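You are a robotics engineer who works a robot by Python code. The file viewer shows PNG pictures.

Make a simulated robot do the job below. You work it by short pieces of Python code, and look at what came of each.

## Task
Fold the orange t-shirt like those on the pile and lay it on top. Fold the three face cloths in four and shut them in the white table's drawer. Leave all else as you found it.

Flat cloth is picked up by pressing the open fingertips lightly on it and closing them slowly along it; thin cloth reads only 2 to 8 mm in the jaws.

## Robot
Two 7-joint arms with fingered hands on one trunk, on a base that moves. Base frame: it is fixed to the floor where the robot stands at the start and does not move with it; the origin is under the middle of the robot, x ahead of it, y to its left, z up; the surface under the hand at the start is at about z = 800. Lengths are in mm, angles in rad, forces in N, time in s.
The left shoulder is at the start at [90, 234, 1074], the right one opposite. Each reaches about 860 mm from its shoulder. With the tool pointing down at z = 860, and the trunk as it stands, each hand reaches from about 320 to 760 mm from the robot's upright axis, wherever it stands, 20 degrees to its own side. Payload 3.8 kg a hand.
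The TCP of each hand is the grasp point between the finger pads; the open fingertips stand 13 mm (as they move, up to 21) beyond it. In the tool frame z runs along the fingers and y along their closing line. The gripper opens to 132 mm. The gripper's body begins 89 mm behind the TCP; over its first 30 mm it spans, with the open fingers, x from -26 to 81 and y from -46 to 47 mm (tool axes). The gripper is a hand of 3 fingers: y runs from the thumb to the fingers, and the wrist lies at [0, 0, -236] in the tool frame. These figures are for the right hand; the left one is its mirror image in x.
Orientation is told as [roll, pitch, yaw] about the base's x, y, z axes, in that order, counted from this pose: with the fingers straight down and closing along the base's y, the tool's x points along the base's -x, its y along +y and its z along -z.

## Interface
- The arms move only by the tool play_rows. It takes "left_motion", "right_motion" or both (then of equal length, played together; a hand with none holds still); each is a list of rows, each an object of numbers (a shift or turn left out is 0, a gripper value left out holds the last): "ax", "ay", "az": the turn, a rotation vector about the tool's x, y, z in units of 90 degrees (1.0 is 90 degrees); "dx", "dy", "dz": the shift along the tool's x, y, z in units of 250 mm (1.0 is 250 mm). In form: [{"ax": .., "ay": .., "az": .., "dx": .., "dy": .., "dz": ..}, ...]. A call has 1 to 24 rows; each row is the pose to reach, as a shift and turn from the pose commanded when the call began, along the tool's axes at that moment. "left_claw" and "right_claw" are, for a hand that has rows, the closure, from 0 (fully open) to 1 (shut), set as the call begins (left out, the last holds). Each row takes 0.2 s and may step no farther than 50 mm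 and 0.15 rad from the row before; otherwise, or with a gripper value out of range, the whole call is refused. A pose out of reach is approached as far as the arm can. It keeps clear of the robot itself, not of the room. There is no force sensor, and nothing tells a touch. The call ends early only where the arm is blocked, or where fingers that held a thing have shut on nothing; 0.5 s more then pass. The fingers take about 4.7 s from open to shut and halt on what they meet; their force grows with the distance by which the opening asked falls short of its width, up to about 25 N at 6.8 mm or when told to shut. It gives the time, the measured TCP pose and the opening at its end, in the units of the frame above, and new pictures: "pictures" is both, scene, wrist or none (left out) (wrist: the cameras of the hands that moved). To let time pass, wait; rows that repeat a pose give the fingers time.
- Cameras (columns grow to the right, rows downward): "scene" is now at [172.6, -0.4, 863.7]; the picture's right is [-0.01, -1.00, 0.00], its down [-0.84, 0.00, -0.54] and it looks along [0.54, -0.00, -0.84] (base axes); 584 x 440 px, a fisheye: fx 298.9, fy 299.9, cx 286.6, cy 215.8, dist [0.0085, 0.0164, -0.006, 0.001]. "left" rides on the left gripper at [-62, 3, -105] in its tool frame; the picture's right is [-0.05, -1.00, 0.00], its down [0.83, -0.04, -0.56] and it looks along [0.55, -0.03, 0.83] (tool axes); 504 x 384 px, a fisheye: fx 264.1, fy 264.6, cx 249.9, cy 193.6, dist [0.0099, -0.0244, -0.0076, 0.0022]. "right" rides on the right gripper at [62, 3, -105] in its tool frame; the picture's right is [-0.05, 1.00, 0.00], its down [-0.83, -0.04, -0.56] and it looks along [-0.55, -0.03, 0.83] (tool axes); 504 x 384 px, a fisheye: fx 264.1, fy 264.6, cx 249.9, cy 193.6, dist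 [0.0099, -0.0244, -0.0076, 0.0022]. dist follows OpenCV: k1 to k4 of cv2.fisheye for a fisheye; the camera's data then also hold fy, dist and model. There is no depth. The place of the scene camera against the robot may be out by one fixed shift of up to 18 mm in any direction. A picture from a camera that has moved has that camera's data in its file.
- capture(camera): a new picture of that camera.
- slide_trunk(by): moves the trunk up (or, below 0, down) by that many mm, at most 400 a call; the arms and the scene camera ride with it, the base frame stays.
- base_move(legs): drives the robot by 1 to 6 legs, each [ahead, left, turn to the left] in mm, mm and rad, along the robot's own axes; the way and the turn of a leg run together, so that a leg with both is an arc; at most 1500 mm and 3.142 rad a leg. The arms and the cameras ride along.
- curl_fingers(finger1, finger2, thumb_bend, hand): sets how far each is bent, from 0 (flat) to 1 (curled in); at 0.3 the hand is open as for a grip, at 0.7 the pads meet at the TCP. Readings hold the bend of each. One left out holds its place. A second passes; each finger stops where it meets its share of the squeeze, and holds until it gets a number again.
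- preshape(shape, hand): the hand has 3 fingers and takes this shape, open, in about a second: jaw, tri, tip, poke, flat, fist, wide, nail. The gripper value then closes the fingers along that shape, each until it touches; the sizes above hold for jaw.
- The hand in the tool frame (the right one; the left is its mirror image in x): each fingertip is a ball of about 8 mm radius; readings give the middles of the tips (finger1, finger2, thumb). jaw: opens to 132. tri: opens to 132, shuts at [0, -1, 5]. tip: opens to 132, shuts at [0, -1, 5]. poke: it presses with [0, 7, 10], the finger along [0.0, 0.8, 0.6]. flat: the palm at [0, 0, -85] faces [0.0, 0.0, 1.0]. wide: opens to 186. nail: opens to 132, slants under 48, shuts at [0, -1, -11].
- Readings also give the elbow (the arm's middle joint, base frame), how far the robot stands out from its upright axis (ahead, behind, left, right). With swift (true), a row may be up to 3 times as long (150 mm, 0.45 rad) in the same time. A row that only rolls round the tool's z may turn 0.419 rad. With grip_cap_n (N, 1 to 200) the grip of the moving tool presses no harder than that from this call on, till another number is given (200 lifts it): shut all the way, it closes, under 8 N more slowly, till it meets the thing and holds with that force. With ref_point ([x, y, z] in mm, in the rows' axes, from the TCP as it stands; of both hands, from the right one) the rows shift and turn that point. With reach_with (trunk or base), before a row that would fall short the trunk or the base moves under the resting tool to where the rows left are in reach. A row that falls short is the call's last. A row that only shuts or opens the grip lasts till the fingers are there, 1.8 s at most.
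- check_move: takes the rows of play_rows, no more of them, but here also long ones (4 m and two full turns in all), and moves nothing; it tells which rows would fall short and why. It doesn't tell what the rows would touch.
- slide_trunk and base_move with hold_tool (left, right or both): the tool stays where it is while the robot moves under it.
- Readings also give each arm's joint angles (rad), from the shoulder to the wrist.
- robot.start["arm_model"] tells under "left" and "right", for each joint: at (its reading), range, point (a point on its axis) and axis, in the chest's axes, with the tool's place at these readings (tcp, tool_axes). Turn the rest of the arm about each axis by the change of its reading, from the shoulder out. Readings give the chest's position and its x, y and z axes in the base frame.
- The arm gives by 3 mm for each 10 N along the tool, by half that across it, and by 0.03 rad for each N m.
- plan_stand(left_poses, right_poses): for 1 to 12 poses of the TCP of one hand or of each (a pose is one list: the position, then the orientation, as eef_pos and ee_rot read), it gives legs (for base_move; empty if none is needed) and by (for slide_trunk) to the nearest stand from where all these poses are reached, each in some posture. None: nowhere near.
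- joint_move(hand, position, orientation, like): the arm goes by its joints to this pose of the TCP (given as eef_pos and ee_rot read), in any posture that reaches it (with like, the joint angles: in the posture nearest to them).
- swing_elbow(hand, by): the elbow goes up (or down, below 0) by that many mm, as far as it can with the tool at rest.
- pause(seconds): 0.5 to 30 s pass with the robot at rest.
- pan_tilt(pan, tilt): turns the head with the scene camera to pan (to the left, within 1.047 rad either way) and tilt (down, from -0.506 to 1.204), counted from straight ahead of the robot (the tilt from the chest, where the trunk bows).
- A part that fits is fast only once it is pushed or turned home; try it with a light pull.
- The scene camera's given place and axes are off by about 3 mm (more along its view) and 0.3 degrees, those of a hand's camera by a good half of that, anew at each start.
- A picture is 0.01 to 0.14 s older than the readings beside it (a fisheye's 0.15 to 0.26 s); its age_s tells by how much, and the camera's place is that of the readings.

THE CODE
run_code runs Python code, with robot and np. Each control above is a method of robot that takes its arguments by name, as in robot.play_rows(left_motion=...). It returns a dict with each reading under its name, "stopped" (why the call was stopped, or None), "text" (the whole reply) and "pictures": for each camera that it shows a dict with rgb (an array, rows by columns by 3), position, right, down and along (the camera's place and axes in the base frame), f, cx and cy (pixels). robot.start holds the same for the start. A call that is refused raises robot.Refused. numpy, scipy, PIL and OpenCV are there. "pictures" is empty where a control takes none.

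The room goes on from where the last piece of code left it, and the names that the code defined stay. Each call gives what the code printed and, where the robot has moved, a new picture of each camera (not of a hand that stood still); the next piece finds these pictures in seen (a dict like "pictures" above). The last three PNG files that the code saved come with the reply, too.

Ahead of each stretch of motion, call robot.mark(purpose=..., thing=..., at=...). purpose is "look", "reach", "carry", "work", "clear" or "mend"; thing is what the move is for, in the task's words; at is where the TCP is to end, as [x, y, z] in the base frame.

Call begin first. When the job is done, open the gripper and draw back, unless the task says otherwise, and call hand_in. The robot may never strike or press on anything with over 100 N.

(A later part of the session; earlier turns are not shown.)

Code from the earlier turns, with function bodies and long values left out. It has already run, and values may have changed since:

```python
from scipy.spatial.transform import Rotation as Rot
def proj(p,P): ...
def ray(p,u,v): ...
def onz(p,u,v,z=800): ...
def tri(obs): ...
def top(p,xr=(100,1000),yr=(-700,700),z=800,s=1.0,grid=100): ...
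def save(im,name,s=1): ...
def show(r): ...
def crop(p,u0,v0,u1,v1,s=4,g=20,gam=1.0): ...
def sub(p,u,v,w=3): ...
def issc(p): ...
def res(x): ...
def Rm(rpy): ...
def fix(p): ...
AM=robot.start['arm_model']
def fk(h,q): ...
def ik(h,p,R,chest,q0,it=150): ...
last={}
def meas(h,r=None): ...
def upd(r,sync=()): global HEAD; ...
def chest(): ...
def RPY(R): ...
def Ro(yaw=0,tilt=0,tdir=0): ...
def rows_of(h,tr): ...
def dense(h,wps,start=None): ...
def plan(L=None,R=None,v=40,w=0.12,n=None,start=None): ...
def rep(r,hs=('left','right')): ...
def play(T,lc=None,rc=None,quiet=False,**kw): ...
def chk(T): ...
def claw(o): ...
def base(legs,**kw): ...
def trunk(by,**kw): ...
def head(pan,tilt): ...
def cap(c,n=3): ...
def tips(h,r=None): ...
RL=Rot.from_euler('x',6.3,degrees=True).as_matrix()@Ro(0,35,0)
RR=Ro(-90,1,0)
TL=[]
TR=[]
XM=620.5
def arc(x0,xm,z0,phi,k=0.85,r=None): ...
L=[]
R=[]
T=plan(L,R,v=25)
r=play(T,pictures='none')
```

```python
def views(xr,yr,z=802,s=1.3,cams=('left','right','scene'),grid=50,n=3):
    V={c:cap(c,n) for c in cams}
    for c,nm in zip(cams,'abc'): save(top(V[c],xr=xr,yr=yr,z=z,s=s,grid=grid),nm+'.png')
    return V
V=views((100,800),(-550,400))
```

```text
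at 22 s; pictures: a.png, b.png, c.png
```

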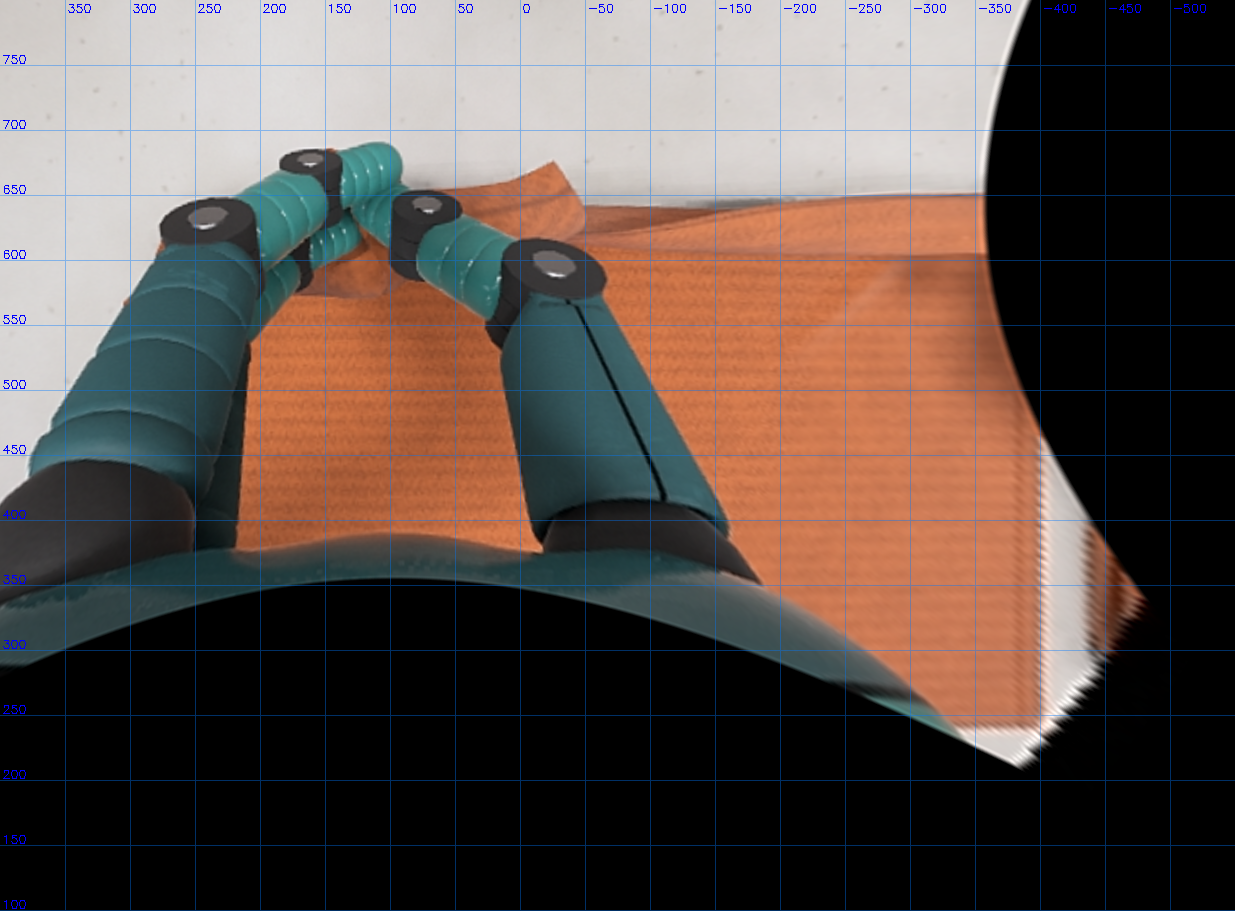

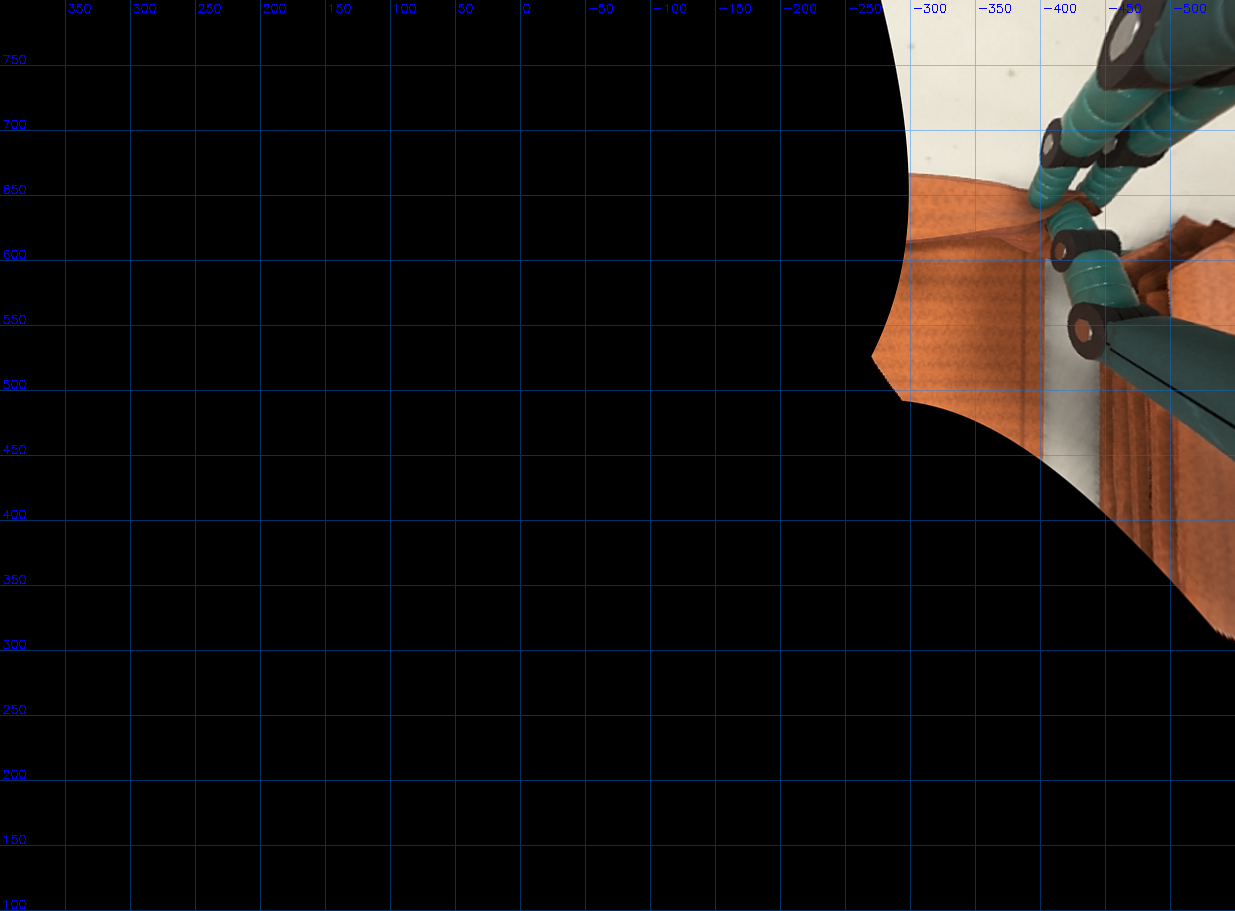

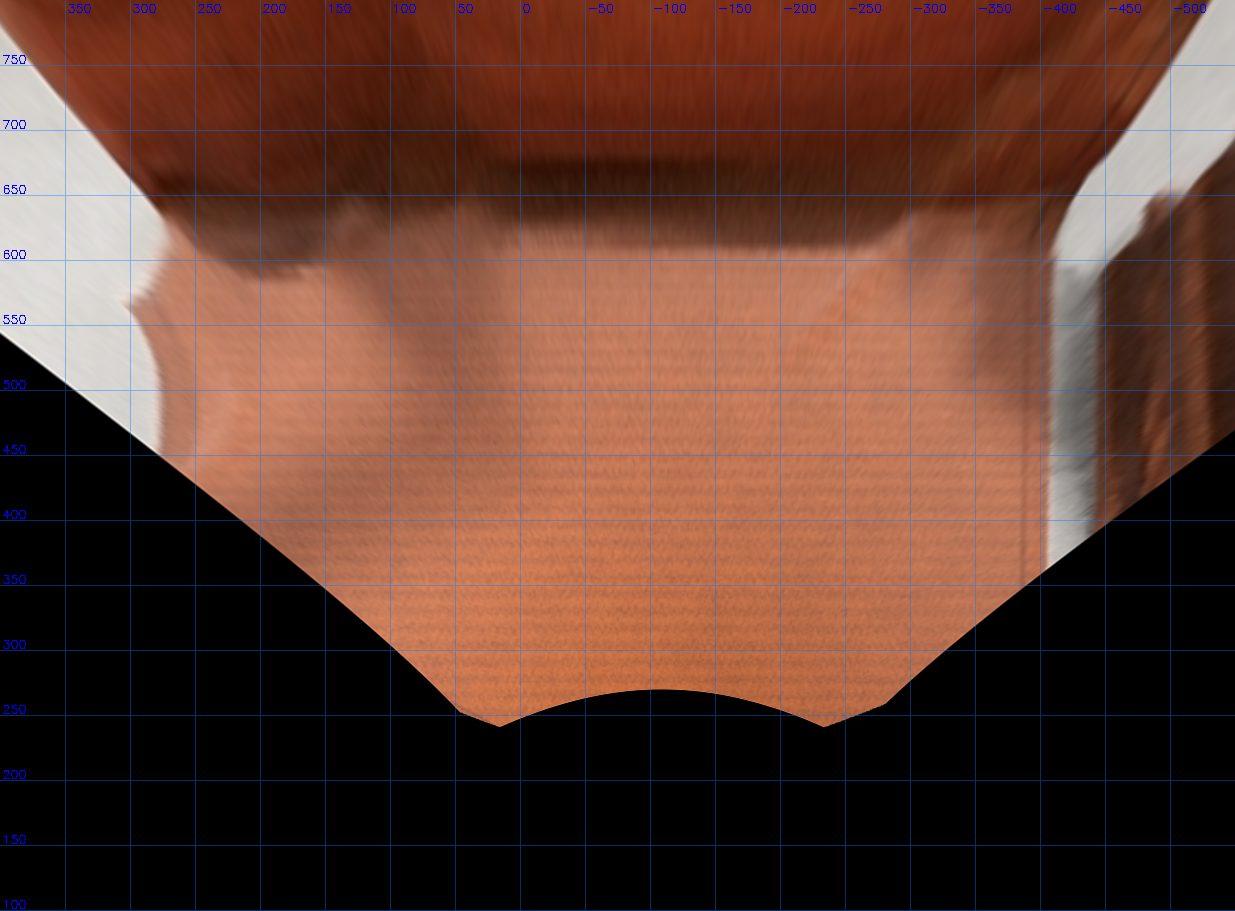

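```python
L=[];R=[]
for phi,tl,tr in ((115,33,35),(140,28,45),(160,24,52),(178,20,57)):
    x,z=arc(832,XM,826,phi,0.76); L.append(([x,121,z],Ro(0,tl,0)))
    x,z=arc(688,XM,826,phi,0.62); R.append(([x,-386,z],Ro(-90,tr,0)))
T=plan(L,R,v=25); print(len(T['left']),L[-1][0],R[-1][0]); chk(T)
r=play(T,pictures='none')
V=views((250,750),(-500,350),s=1.5)
```

```text
14 [np.float64(410.30840062680875), 121, np.float64(831.5784398170179)] [np.float64(553.4175746681304), -386, np.float64(827.4523933454162)]
every row is in reach
left fingertips at the last pose, as now bent (base frame): [[423.0, 120.0, 830.0], [401.0, 131.0, 820.0], [412.0, 119.0, 826.0]]
right fingertips at the last pose, as now bent (base frame): [[560.0, -374.0, 827.0], [560.0, -398.0, 827.0], [552.0, -386.0, 818.0]]
t=25.8 stopped=None
 left: [410.7 121.5 829.3] err [ 0.392  0.5   -2.278] roterr [-0.2  0.2 -0.2] open 0.0 q [ 0.96  1.23 -0.35  2.51 -2.01  1.79 -0.33] elbow [235.1, 390.0, 958.8]
 right: [ 553.9 -386.6  826.8] err [ 0.482 -0.6   -0.652] roterr [-0.3 -0.2 -0.1] open 0.0 q [ 1.18  1.48 -1.04  2.36  0.22 -1.15  1.58] elbow [227.8, -644.9, 1033.8]
at 26 s; pictures: scene, right, left, a.png, b.png, c.png
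```

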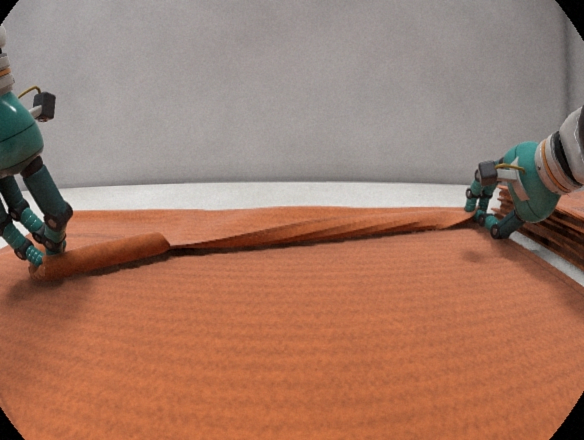

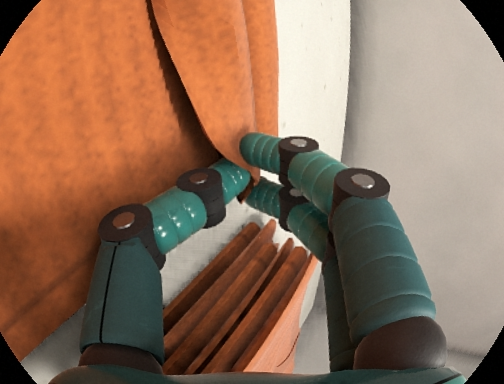

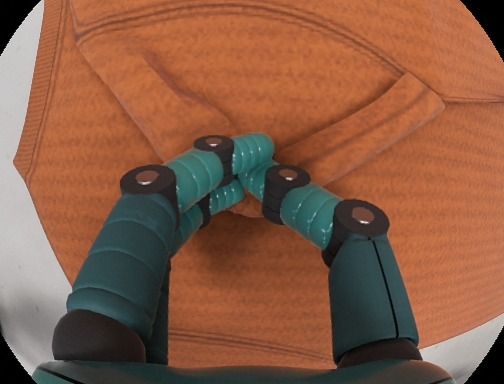

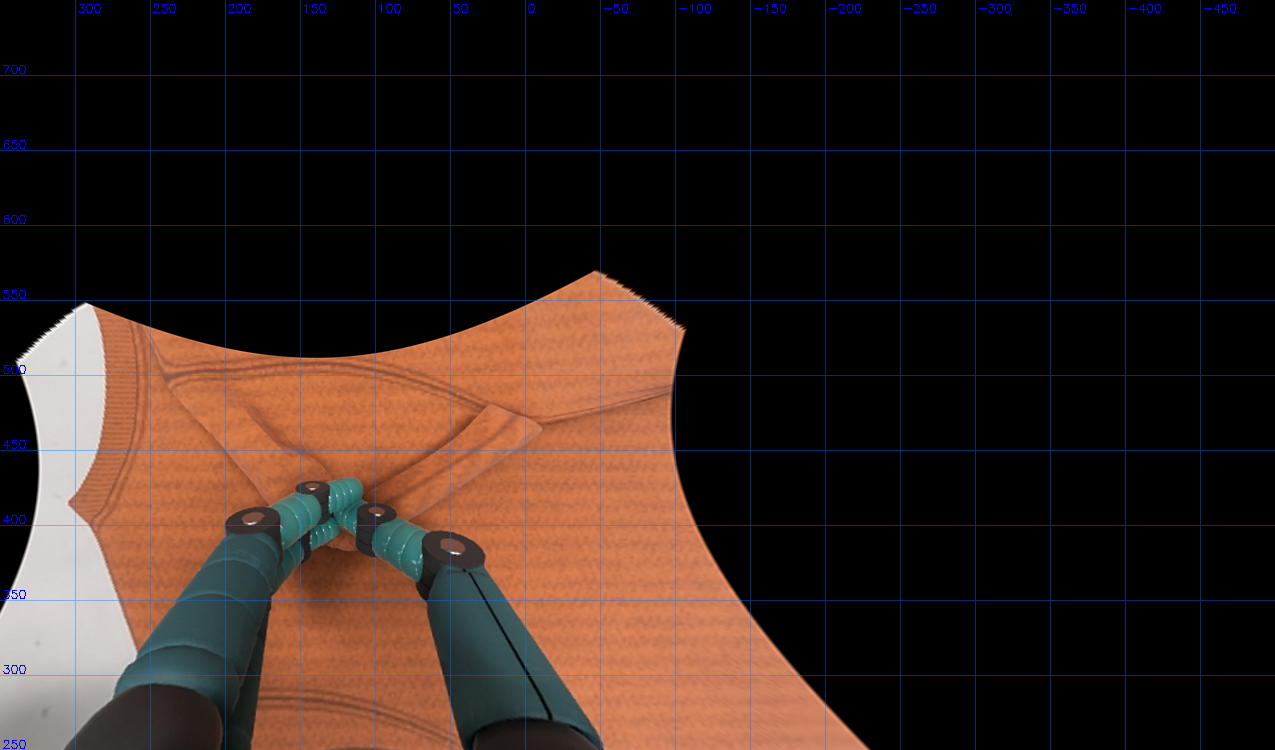

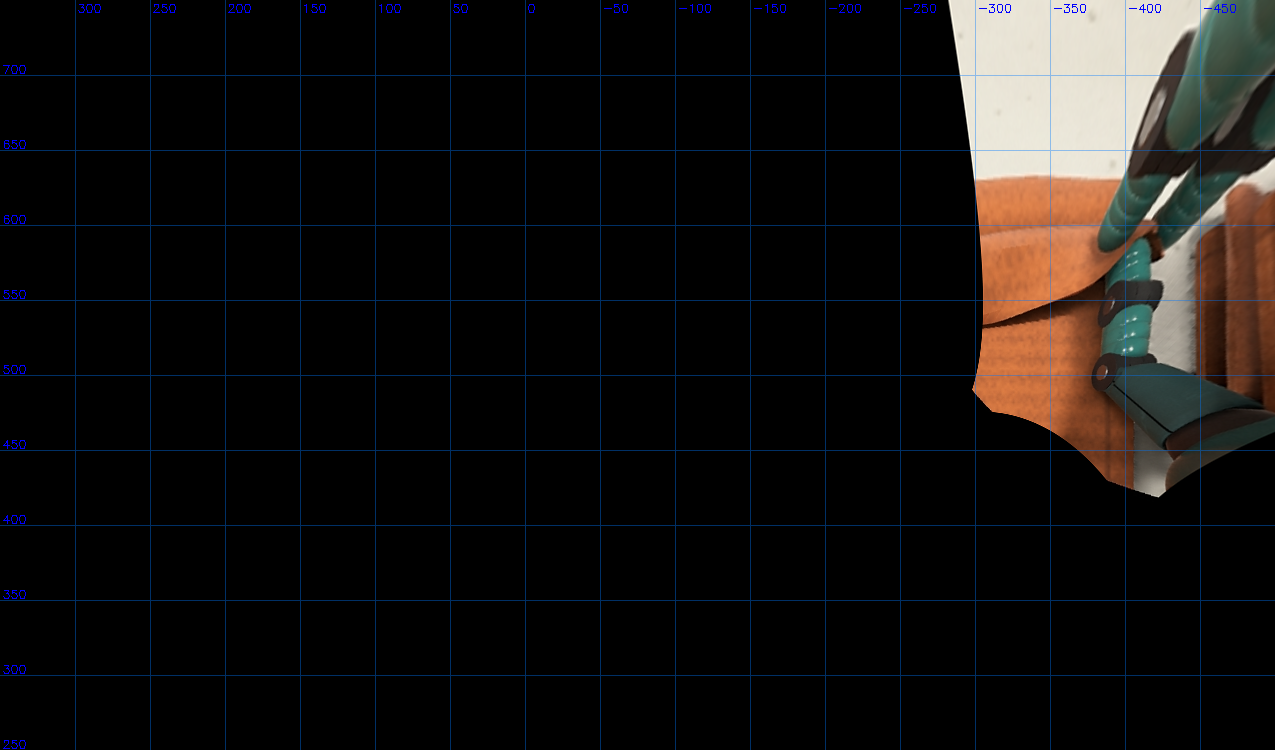

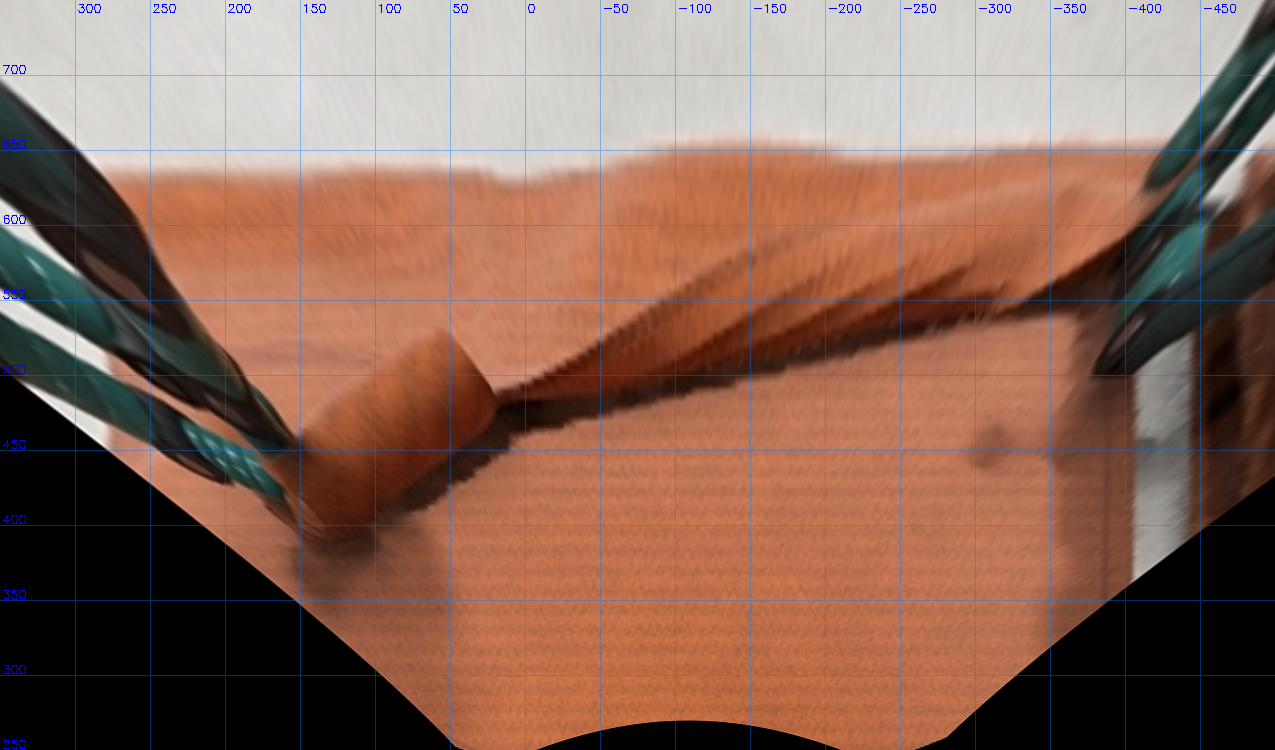

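```python
robot.mark(purpose='mend',thing='orange t-shirt: square the far fold',at=[452,121,832])
L=[([455,121,885],Ro(0,26,0)),([520,121,918],Ro(0,35,0)),([480,121,880],Ro(0,32,0)),([453,121,835],Ro(0,31,0))]
R=[([560,-386,836],Ro(-90,57,0)),([575,-386,846],Ro(-90,57,0)),([568,-386,836],Ro(-90,57,0)),([563,-386,829],Ro(-90,57,0))]
T=plan(L,R,v=28); chk(T)
r=play(T,pictures='none')
V=views((250,750),(-500,350),s=1.5,z=805)
```

```text
every row is in reach
left fingertips at the last pose, as now bent (base frame): [[465.0, 119.0, 836.0], [446.0, 131.0, 822.0], [455.0, 119.0, 829.0]]
right fingertips at the last pose, as now bent (base frame): [[570.0, -374.0, 828.0], [570.0, -398.0, 828.0], [562.0, -386.0, 819.0]]
t=28.6 stopped=None
 left: [453.5 121.  833.3] err [ 0.5  0.  -1.7] roterr [ 0.1  0.3 -0.1] open 0.0 q [ 0.98  1.27 -0.44  2.5  -2.23  1.66 -0.33] elbow [234.1, 394.9, 969.9]
 right: [ 563.6 -387.   827.6] err [ 0.6 -1.  -1.4] roterr [-0.3 -0.2 -0.1] open 0.0 q [ 1.19  1.47 -1.02  2.33  0.24 -1.13  1.56] elbow [231.9, -643.1, 1031.0]
at 29 s; pictures: scene, right, left, a.png, b.png, c.png
```

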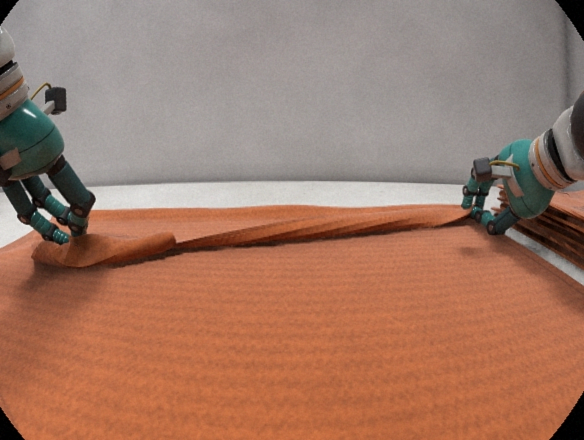

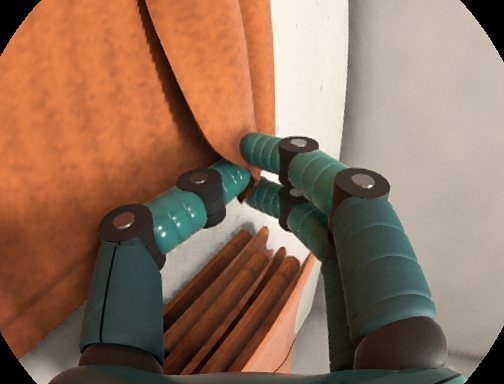

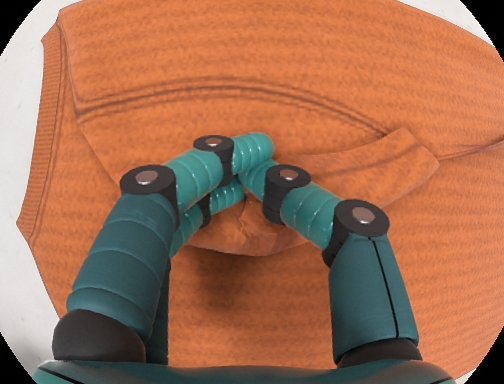

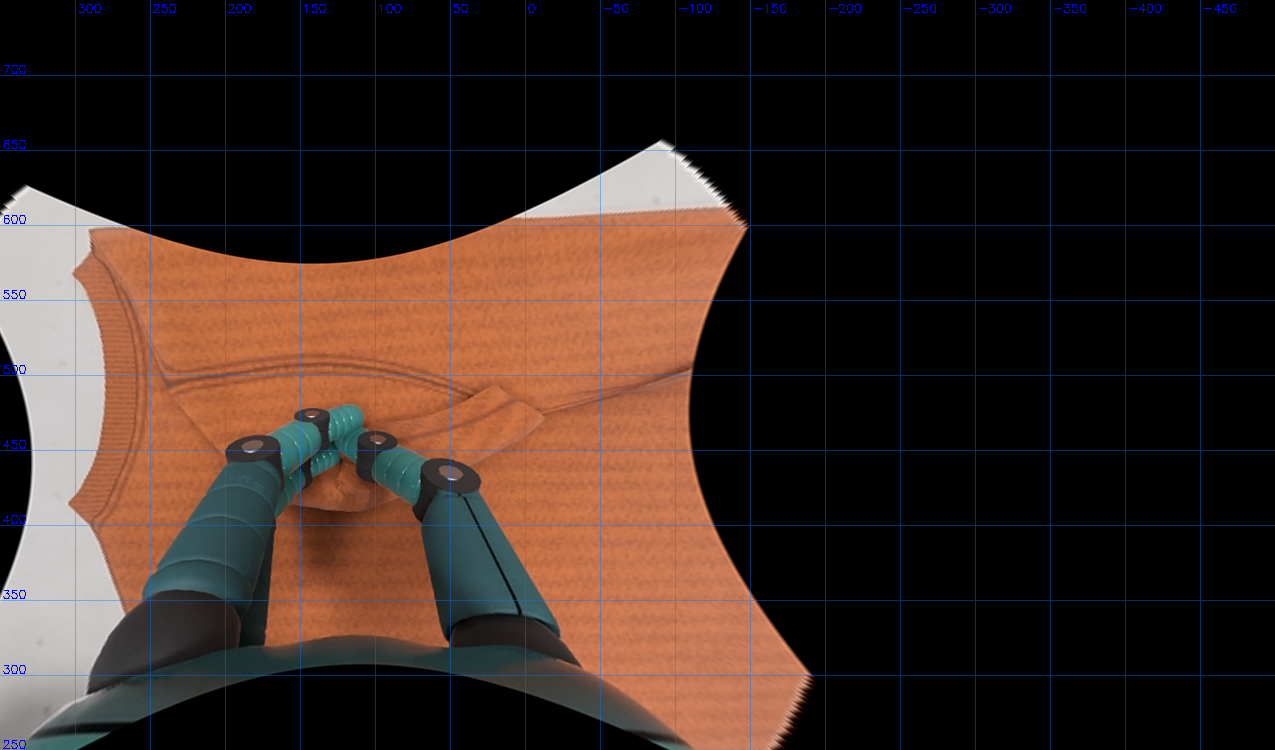

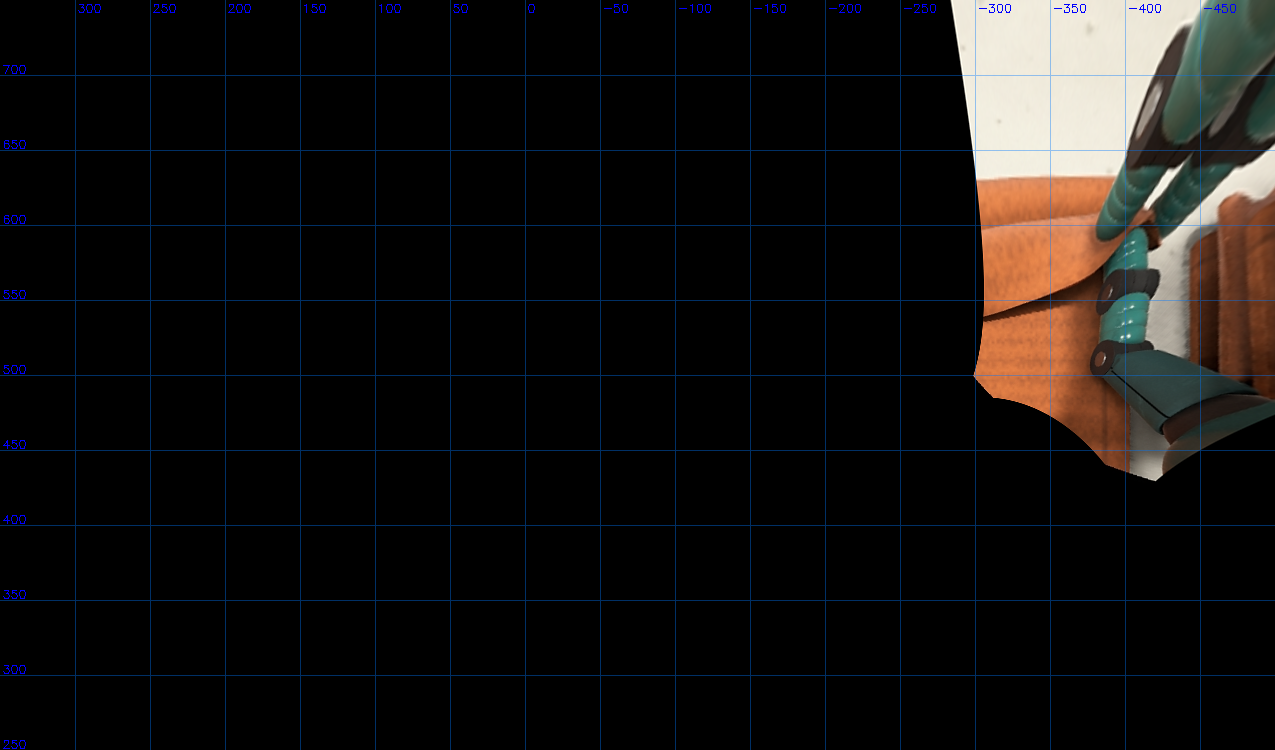

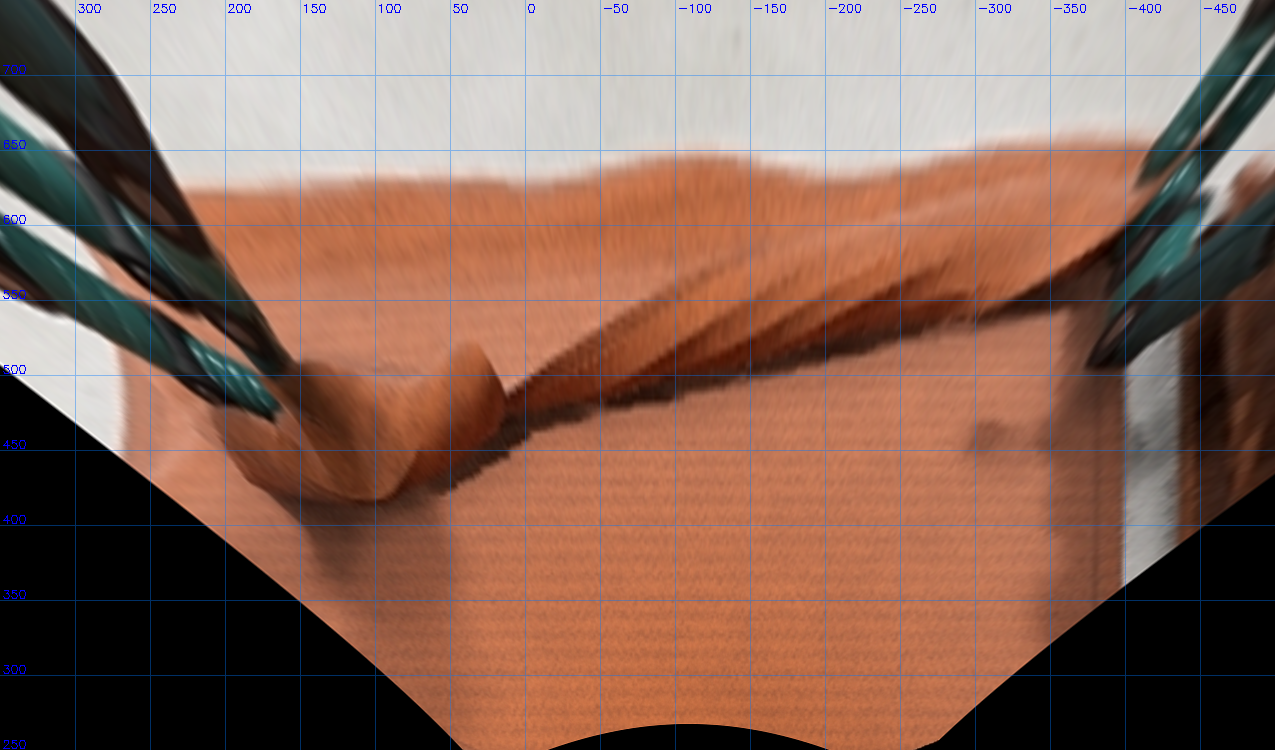

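```python
L=[([505,121,935],Ro(0,33,0)),([595,121,1003],Ro(0,35,0)),([690,121,962],Ro(0,35,0)),([610,121,955],Ro(0,35,0)),([525,121,900],Ro(0,35,0)),([462,121,836],Ro(0,33,0))]
R=[([578,-386,850],Ro(-90,52,0)),([605,-386,862],Ro(-90,45,0)),([630,-386,856],Ro(-90,40,0)),([608,-386,855],Ro(-90,45,0)),([582,-386,843],Ro(-90,52,0)),([563,-386,829],Ro(-90,57,0))]
T=plan(L,R,v=32); print(len(T['left'])); chk(T)
r=play(T,pictures='none')
V=views((250,750),(-500,350),s=1.5,z=805)
```

```text
23
every row is in reach
left fingertips at the last pose, as now bent (base frame): [[474.0, 119.0, 837.0], [455.0, 131.0, 822.0], [464.0, 118.0, 830.0]]
right fingertips at the last pose, as now bent (base frame): [[570.0, -374.0, 828.0], [570.0, -398.0, 828.0], [562.0, -386.0, 819.0]]
t=33.6 stopped=None
 left: [461.4 121.  834.2] err [-0.6  0.  -1.8] roterr [ 0.1  0.2 -0.1] open 0.0 q [ 1.    1.3  -0.49  2.5  -2.27  1.61 -0.31] elbow [233.7, 396.9, 979.0]
 right: [ 563.6 -386.8  828. ] err [ 0.6 -0.8 -1. ] roterr [-0.1 -0.  -0.1] open 0.0 q [ 1.19  1.47 -1.02  2.33  0.25 -1.13  1.56] elbow [230.9, -642.9, 1030.8]
at 34 s; pictures: scene, left, a.png, b.png, c.png
```

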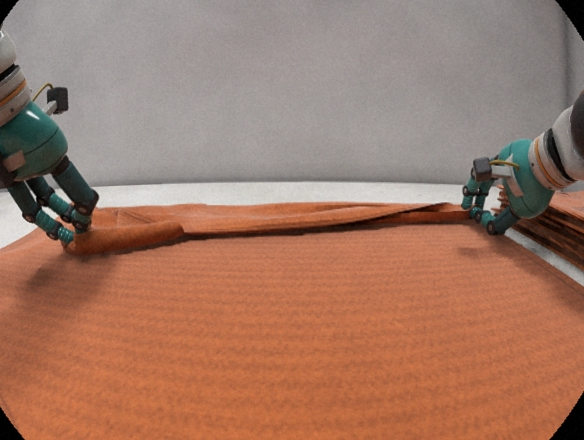

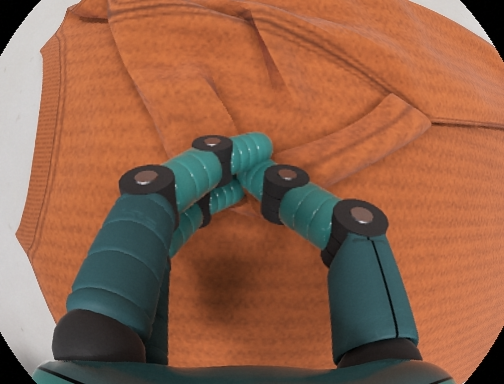

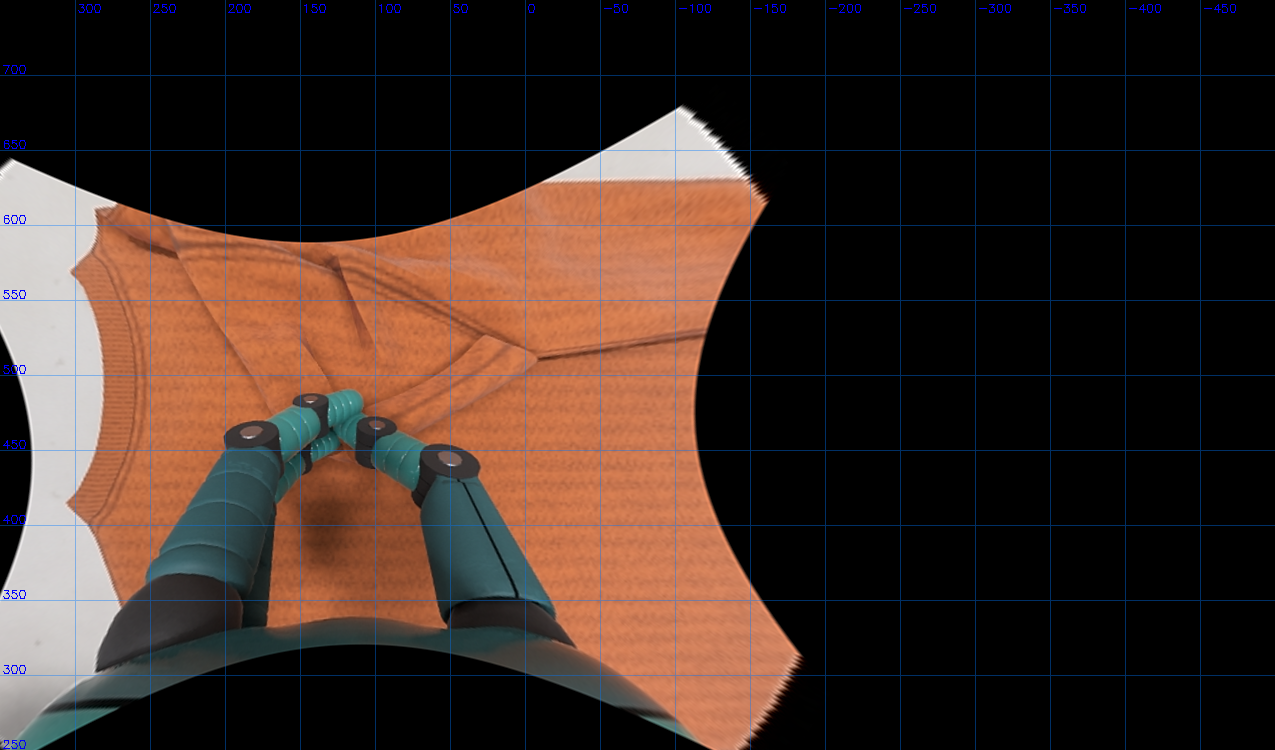

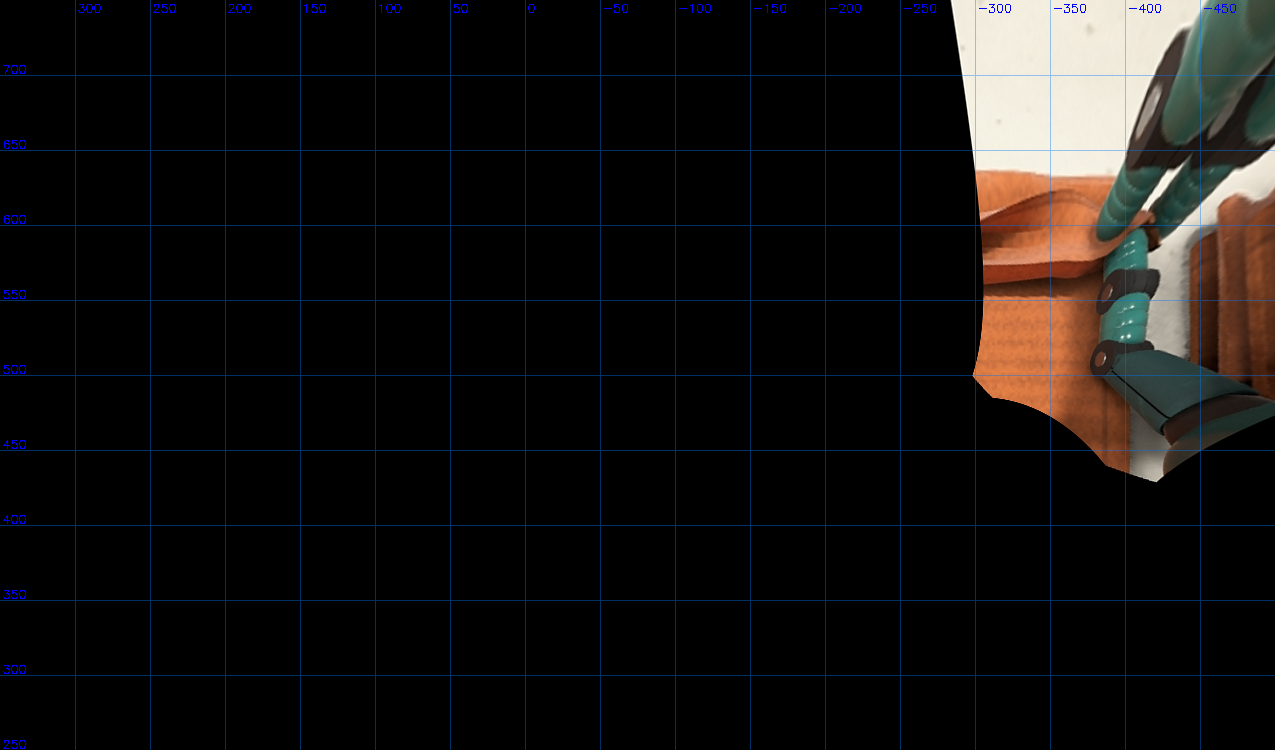

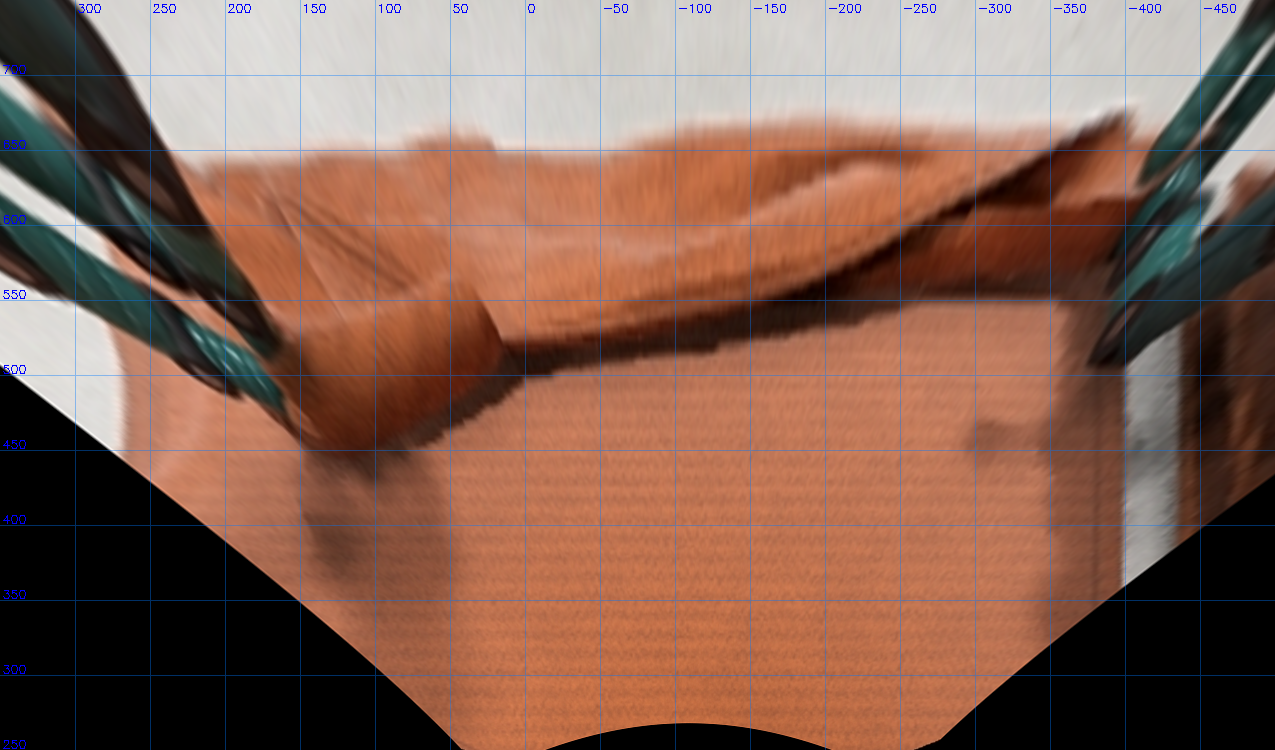

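```python
robot.mark(purpose='work',thing='orange t-shirt: draw the far flap flat',at=[442,117,836])
T=plan([([442,117,836],Ro(0,30,0))],[([551,-387,829],Ro(-90,57,0))],n=3)
r=play(T,quiet=True)
robot.mark(purpose='clear',thing='orange t-shirt',at=[440,117,930])
L=[([440,117,838],Ro(0,30,0)),([437,117,845],Ro(0,28,0)),([432,117,870],Ro(0,22,0)),([440,117,935],Ro(0,10,0))]
R=[([549,-387,834],Ro(-90,57,0)),([543,-387,840],Ro(-90,57,0)),([510,-387,866],Ro(-90,48,0)),([470,-380,935],Ro(-90,20,0))]
T1=plan(L[:2],R[:2],n=6); T2=plan(L[2:],R[2:],start={h:T1[h][-1] for h in T1})
T={h:T1[h]+T2[h] for h in T1}
r=play(T,lc=claw(42),rc=claw(42))
V=views((150,750),(-500,350),s=1.5,z=805)
```

```text
t=35.6 stopped=stopped in row 3 (left hand): the arm was blocked; the commanded pose is now the measured one
 left: [444.6 118.6 834.5] err [ 2.6  1.6 -1.5] roterr [ 0.2  0.3 -0.2] open 0.0 q [ 0.84  0.9  -0.16  2.51 -2.37  1.99 -0.6 ] elbow [226.8, 339.1, 865.0]
 right: [ 552.2 -387.6  828.2] err [ 1.2 -0.6 -0.8] roterr [-0.1  0.1 -0.1] open 0.0 q [ 1.17  1.49 -1.02  2.36  0.23 -1.14  1.57] elbow [226.2, -645.9, 1034.0]
time: 35.6
left_eef_pos: [444.6, 118.6, 834.5]
left_ee_rot: [0.004, -0.518, -0.005]
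left_opening: 0.0
left_shape: jaw
left_bend: [0.74, 0.68, 0.7]
left_fingertips: [[-12.1, -1.6, 4.1], [11.9, 9.9, 7.2], [0.2, -2.0, 4.0]]
left_joint angles: [0.838, 0.895, -0.161, 2.51, -2.368, 1.991, -0.599]
left_elbow: [226.8, 339.1, 865.0]
right_eef_pos: [552.2, -387.6, 828.2]
right_ee_rot: [0.993, -0.002, -1.572]
right_opening: 0.0
right_shape: jaw
right_bend: [0.71, 0.72, 0.7]
right_fingertips: [[12.8, 4.5, 5.3], [-12.7, 3.3, 5.6], [0.2, -7.5, 3.0]]
right_joint angles: [1.168, 1.487, -1.016, 2.361, 0.232, -
Traceback (most recent call last):
  File "code20", line 4, in <module>
    r=play(T,quiet=True)
  File "code9", line 63, in play
    raise RuntimeError('stopped')
RuntimeError: stopped
at 36 s; pictures: scene, right, left
```

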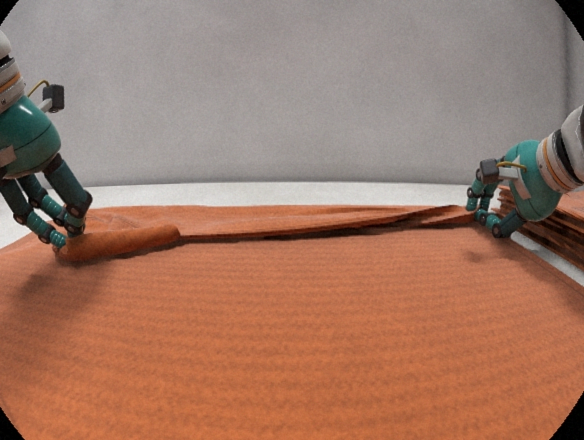

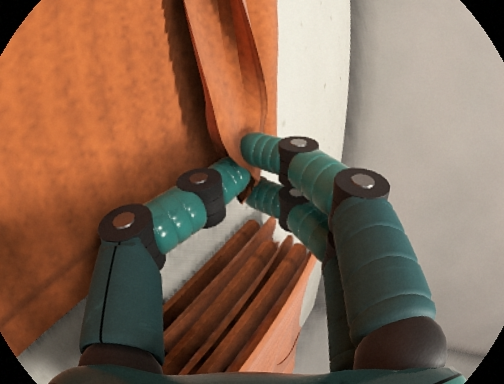

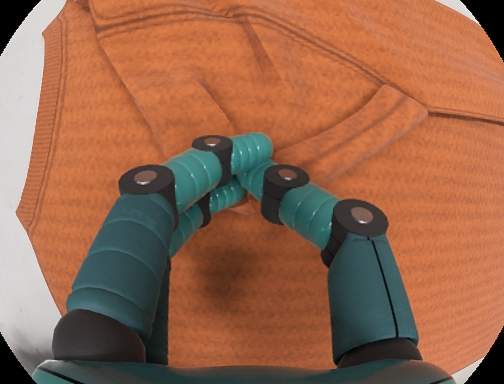

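```python
robot.mark(purpose='mend',thing='left elbow away from the table',at=[445,118,835])
r=upd(robot.swing_elbow(hand='left',by=150),('left','right')); rep(r)
def sim(T,verbose=True):
    "my own arm model along the rows: joint margins and lowest elbow"
    ok=True
    for h,tr in T.items():
        q=np.array(last[h+'_joint angles']); Q=[];E=[];Z=[]
        for p,R in tr:
            q,e,el=ik(h,p,R,chest(),q,40); Q.append(q);E.append(e);Z.append(el[2])
        Q=np.array(Q); lo,hi=np.array(AM[h]['range']).T; m=np.minimum(Q-lo,hi-Q).min(0)
        if verbose: print(h,'err',round(max(E),1),'margins',m.round(2),'q4',Q[:,3].min().round(2),Q[:,3].max().round(2),'elbow z',round(min(Z)))
        ok&=max(E)<3 and Q[:,3].max()<2.45
    return ok
L=[([446,118,838],Ro(0,27,0)),([446,118,845],Ro(0,22,0)),([445,118,872],Ro(0,14,0)),([450,118,935],Ro(0,3,0))]
R=[([550,-387,834],Ro(-90,56,0)),([544,-387,840],Ro(-90,53,0)),([515,-387,866],Ro(-90,40,0)),([480,-380,935],Ro(-90,10,0))]
T1=plan(L[:2],R[:2],n=6); T2=plan(L[2:],R[2:],start={h:T1[h][-1] for h in T1})
T={h:T1[h]+T2[h] for h in T1}; sim(T)
```

```text
t=36.8 stopped=None
 left: [444.9 118.8 834.5] err [0. 0. 0.] roterr [0. 0. 0.] open 0.0 q [ 0.84  0.92 -0.18  2.51 -2.36  1.97 -0.58] elbow [226.9, 343.9, 871.0]
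 right: [ 552.4 -387.6  827.9] err [0. 0. 0.] roterr [0. 0. 0.] open 0.0 q [ 1.17  1.48 -1.02  2.36  0.23 -1.14  1.58] elbow [226.2, -645.9, 1034.0]
left err 1.8 margins [1.47 1.31 2.06 0.02 0.52 0.02 2.41] q4 2.08 2.49 elbow z 870
right err 0.2 margins [1.24 0.95 1.55 0.1  1.21 0.36 1.43] q4 2.08 2.41 elbow z 1036
at 37 s; pictures: scene
```

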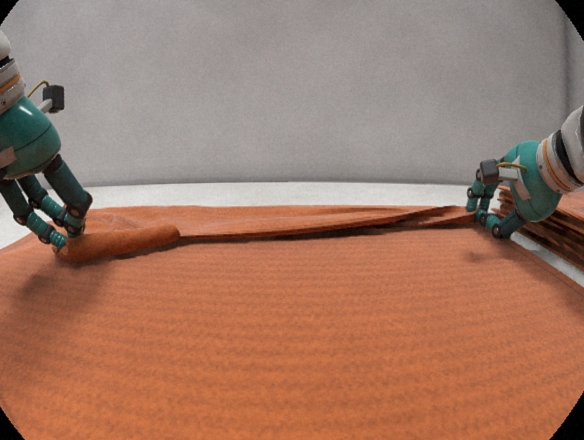

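```python
robot.mark(purpose='clear',thing='orange t-shirt',at=[450,118,935])
r=play(T,lc=claw(42),rc=claw(42))
V=views((150,750),(-500,350),s=1.5,z=805)
```

```text
t=40.1 stopped=None
 left: [449.4 118.1 935. ] err [-0.6  0.1 -0. ] roterr [-0.1 -0.2 -0. ] open 42.3 q [ 1.54  1.28 -0.59  2.08 -1.47  1.92 -0.41] elbow [303.9, 360.9, 1058.1]
 right: [ 479.6 -379.6  935.2] err [-0.4  0.4  0.2] roterr [-0.1  0.   0.2] open 42.0 q [ 1.72  1.48 -0.89  2.08  1.65 -1.65  1.03] elbow [268.2, -619.0, 1112.0]
at 40 s; pictures: scene, right, left, a.png, b.png, c.png
```

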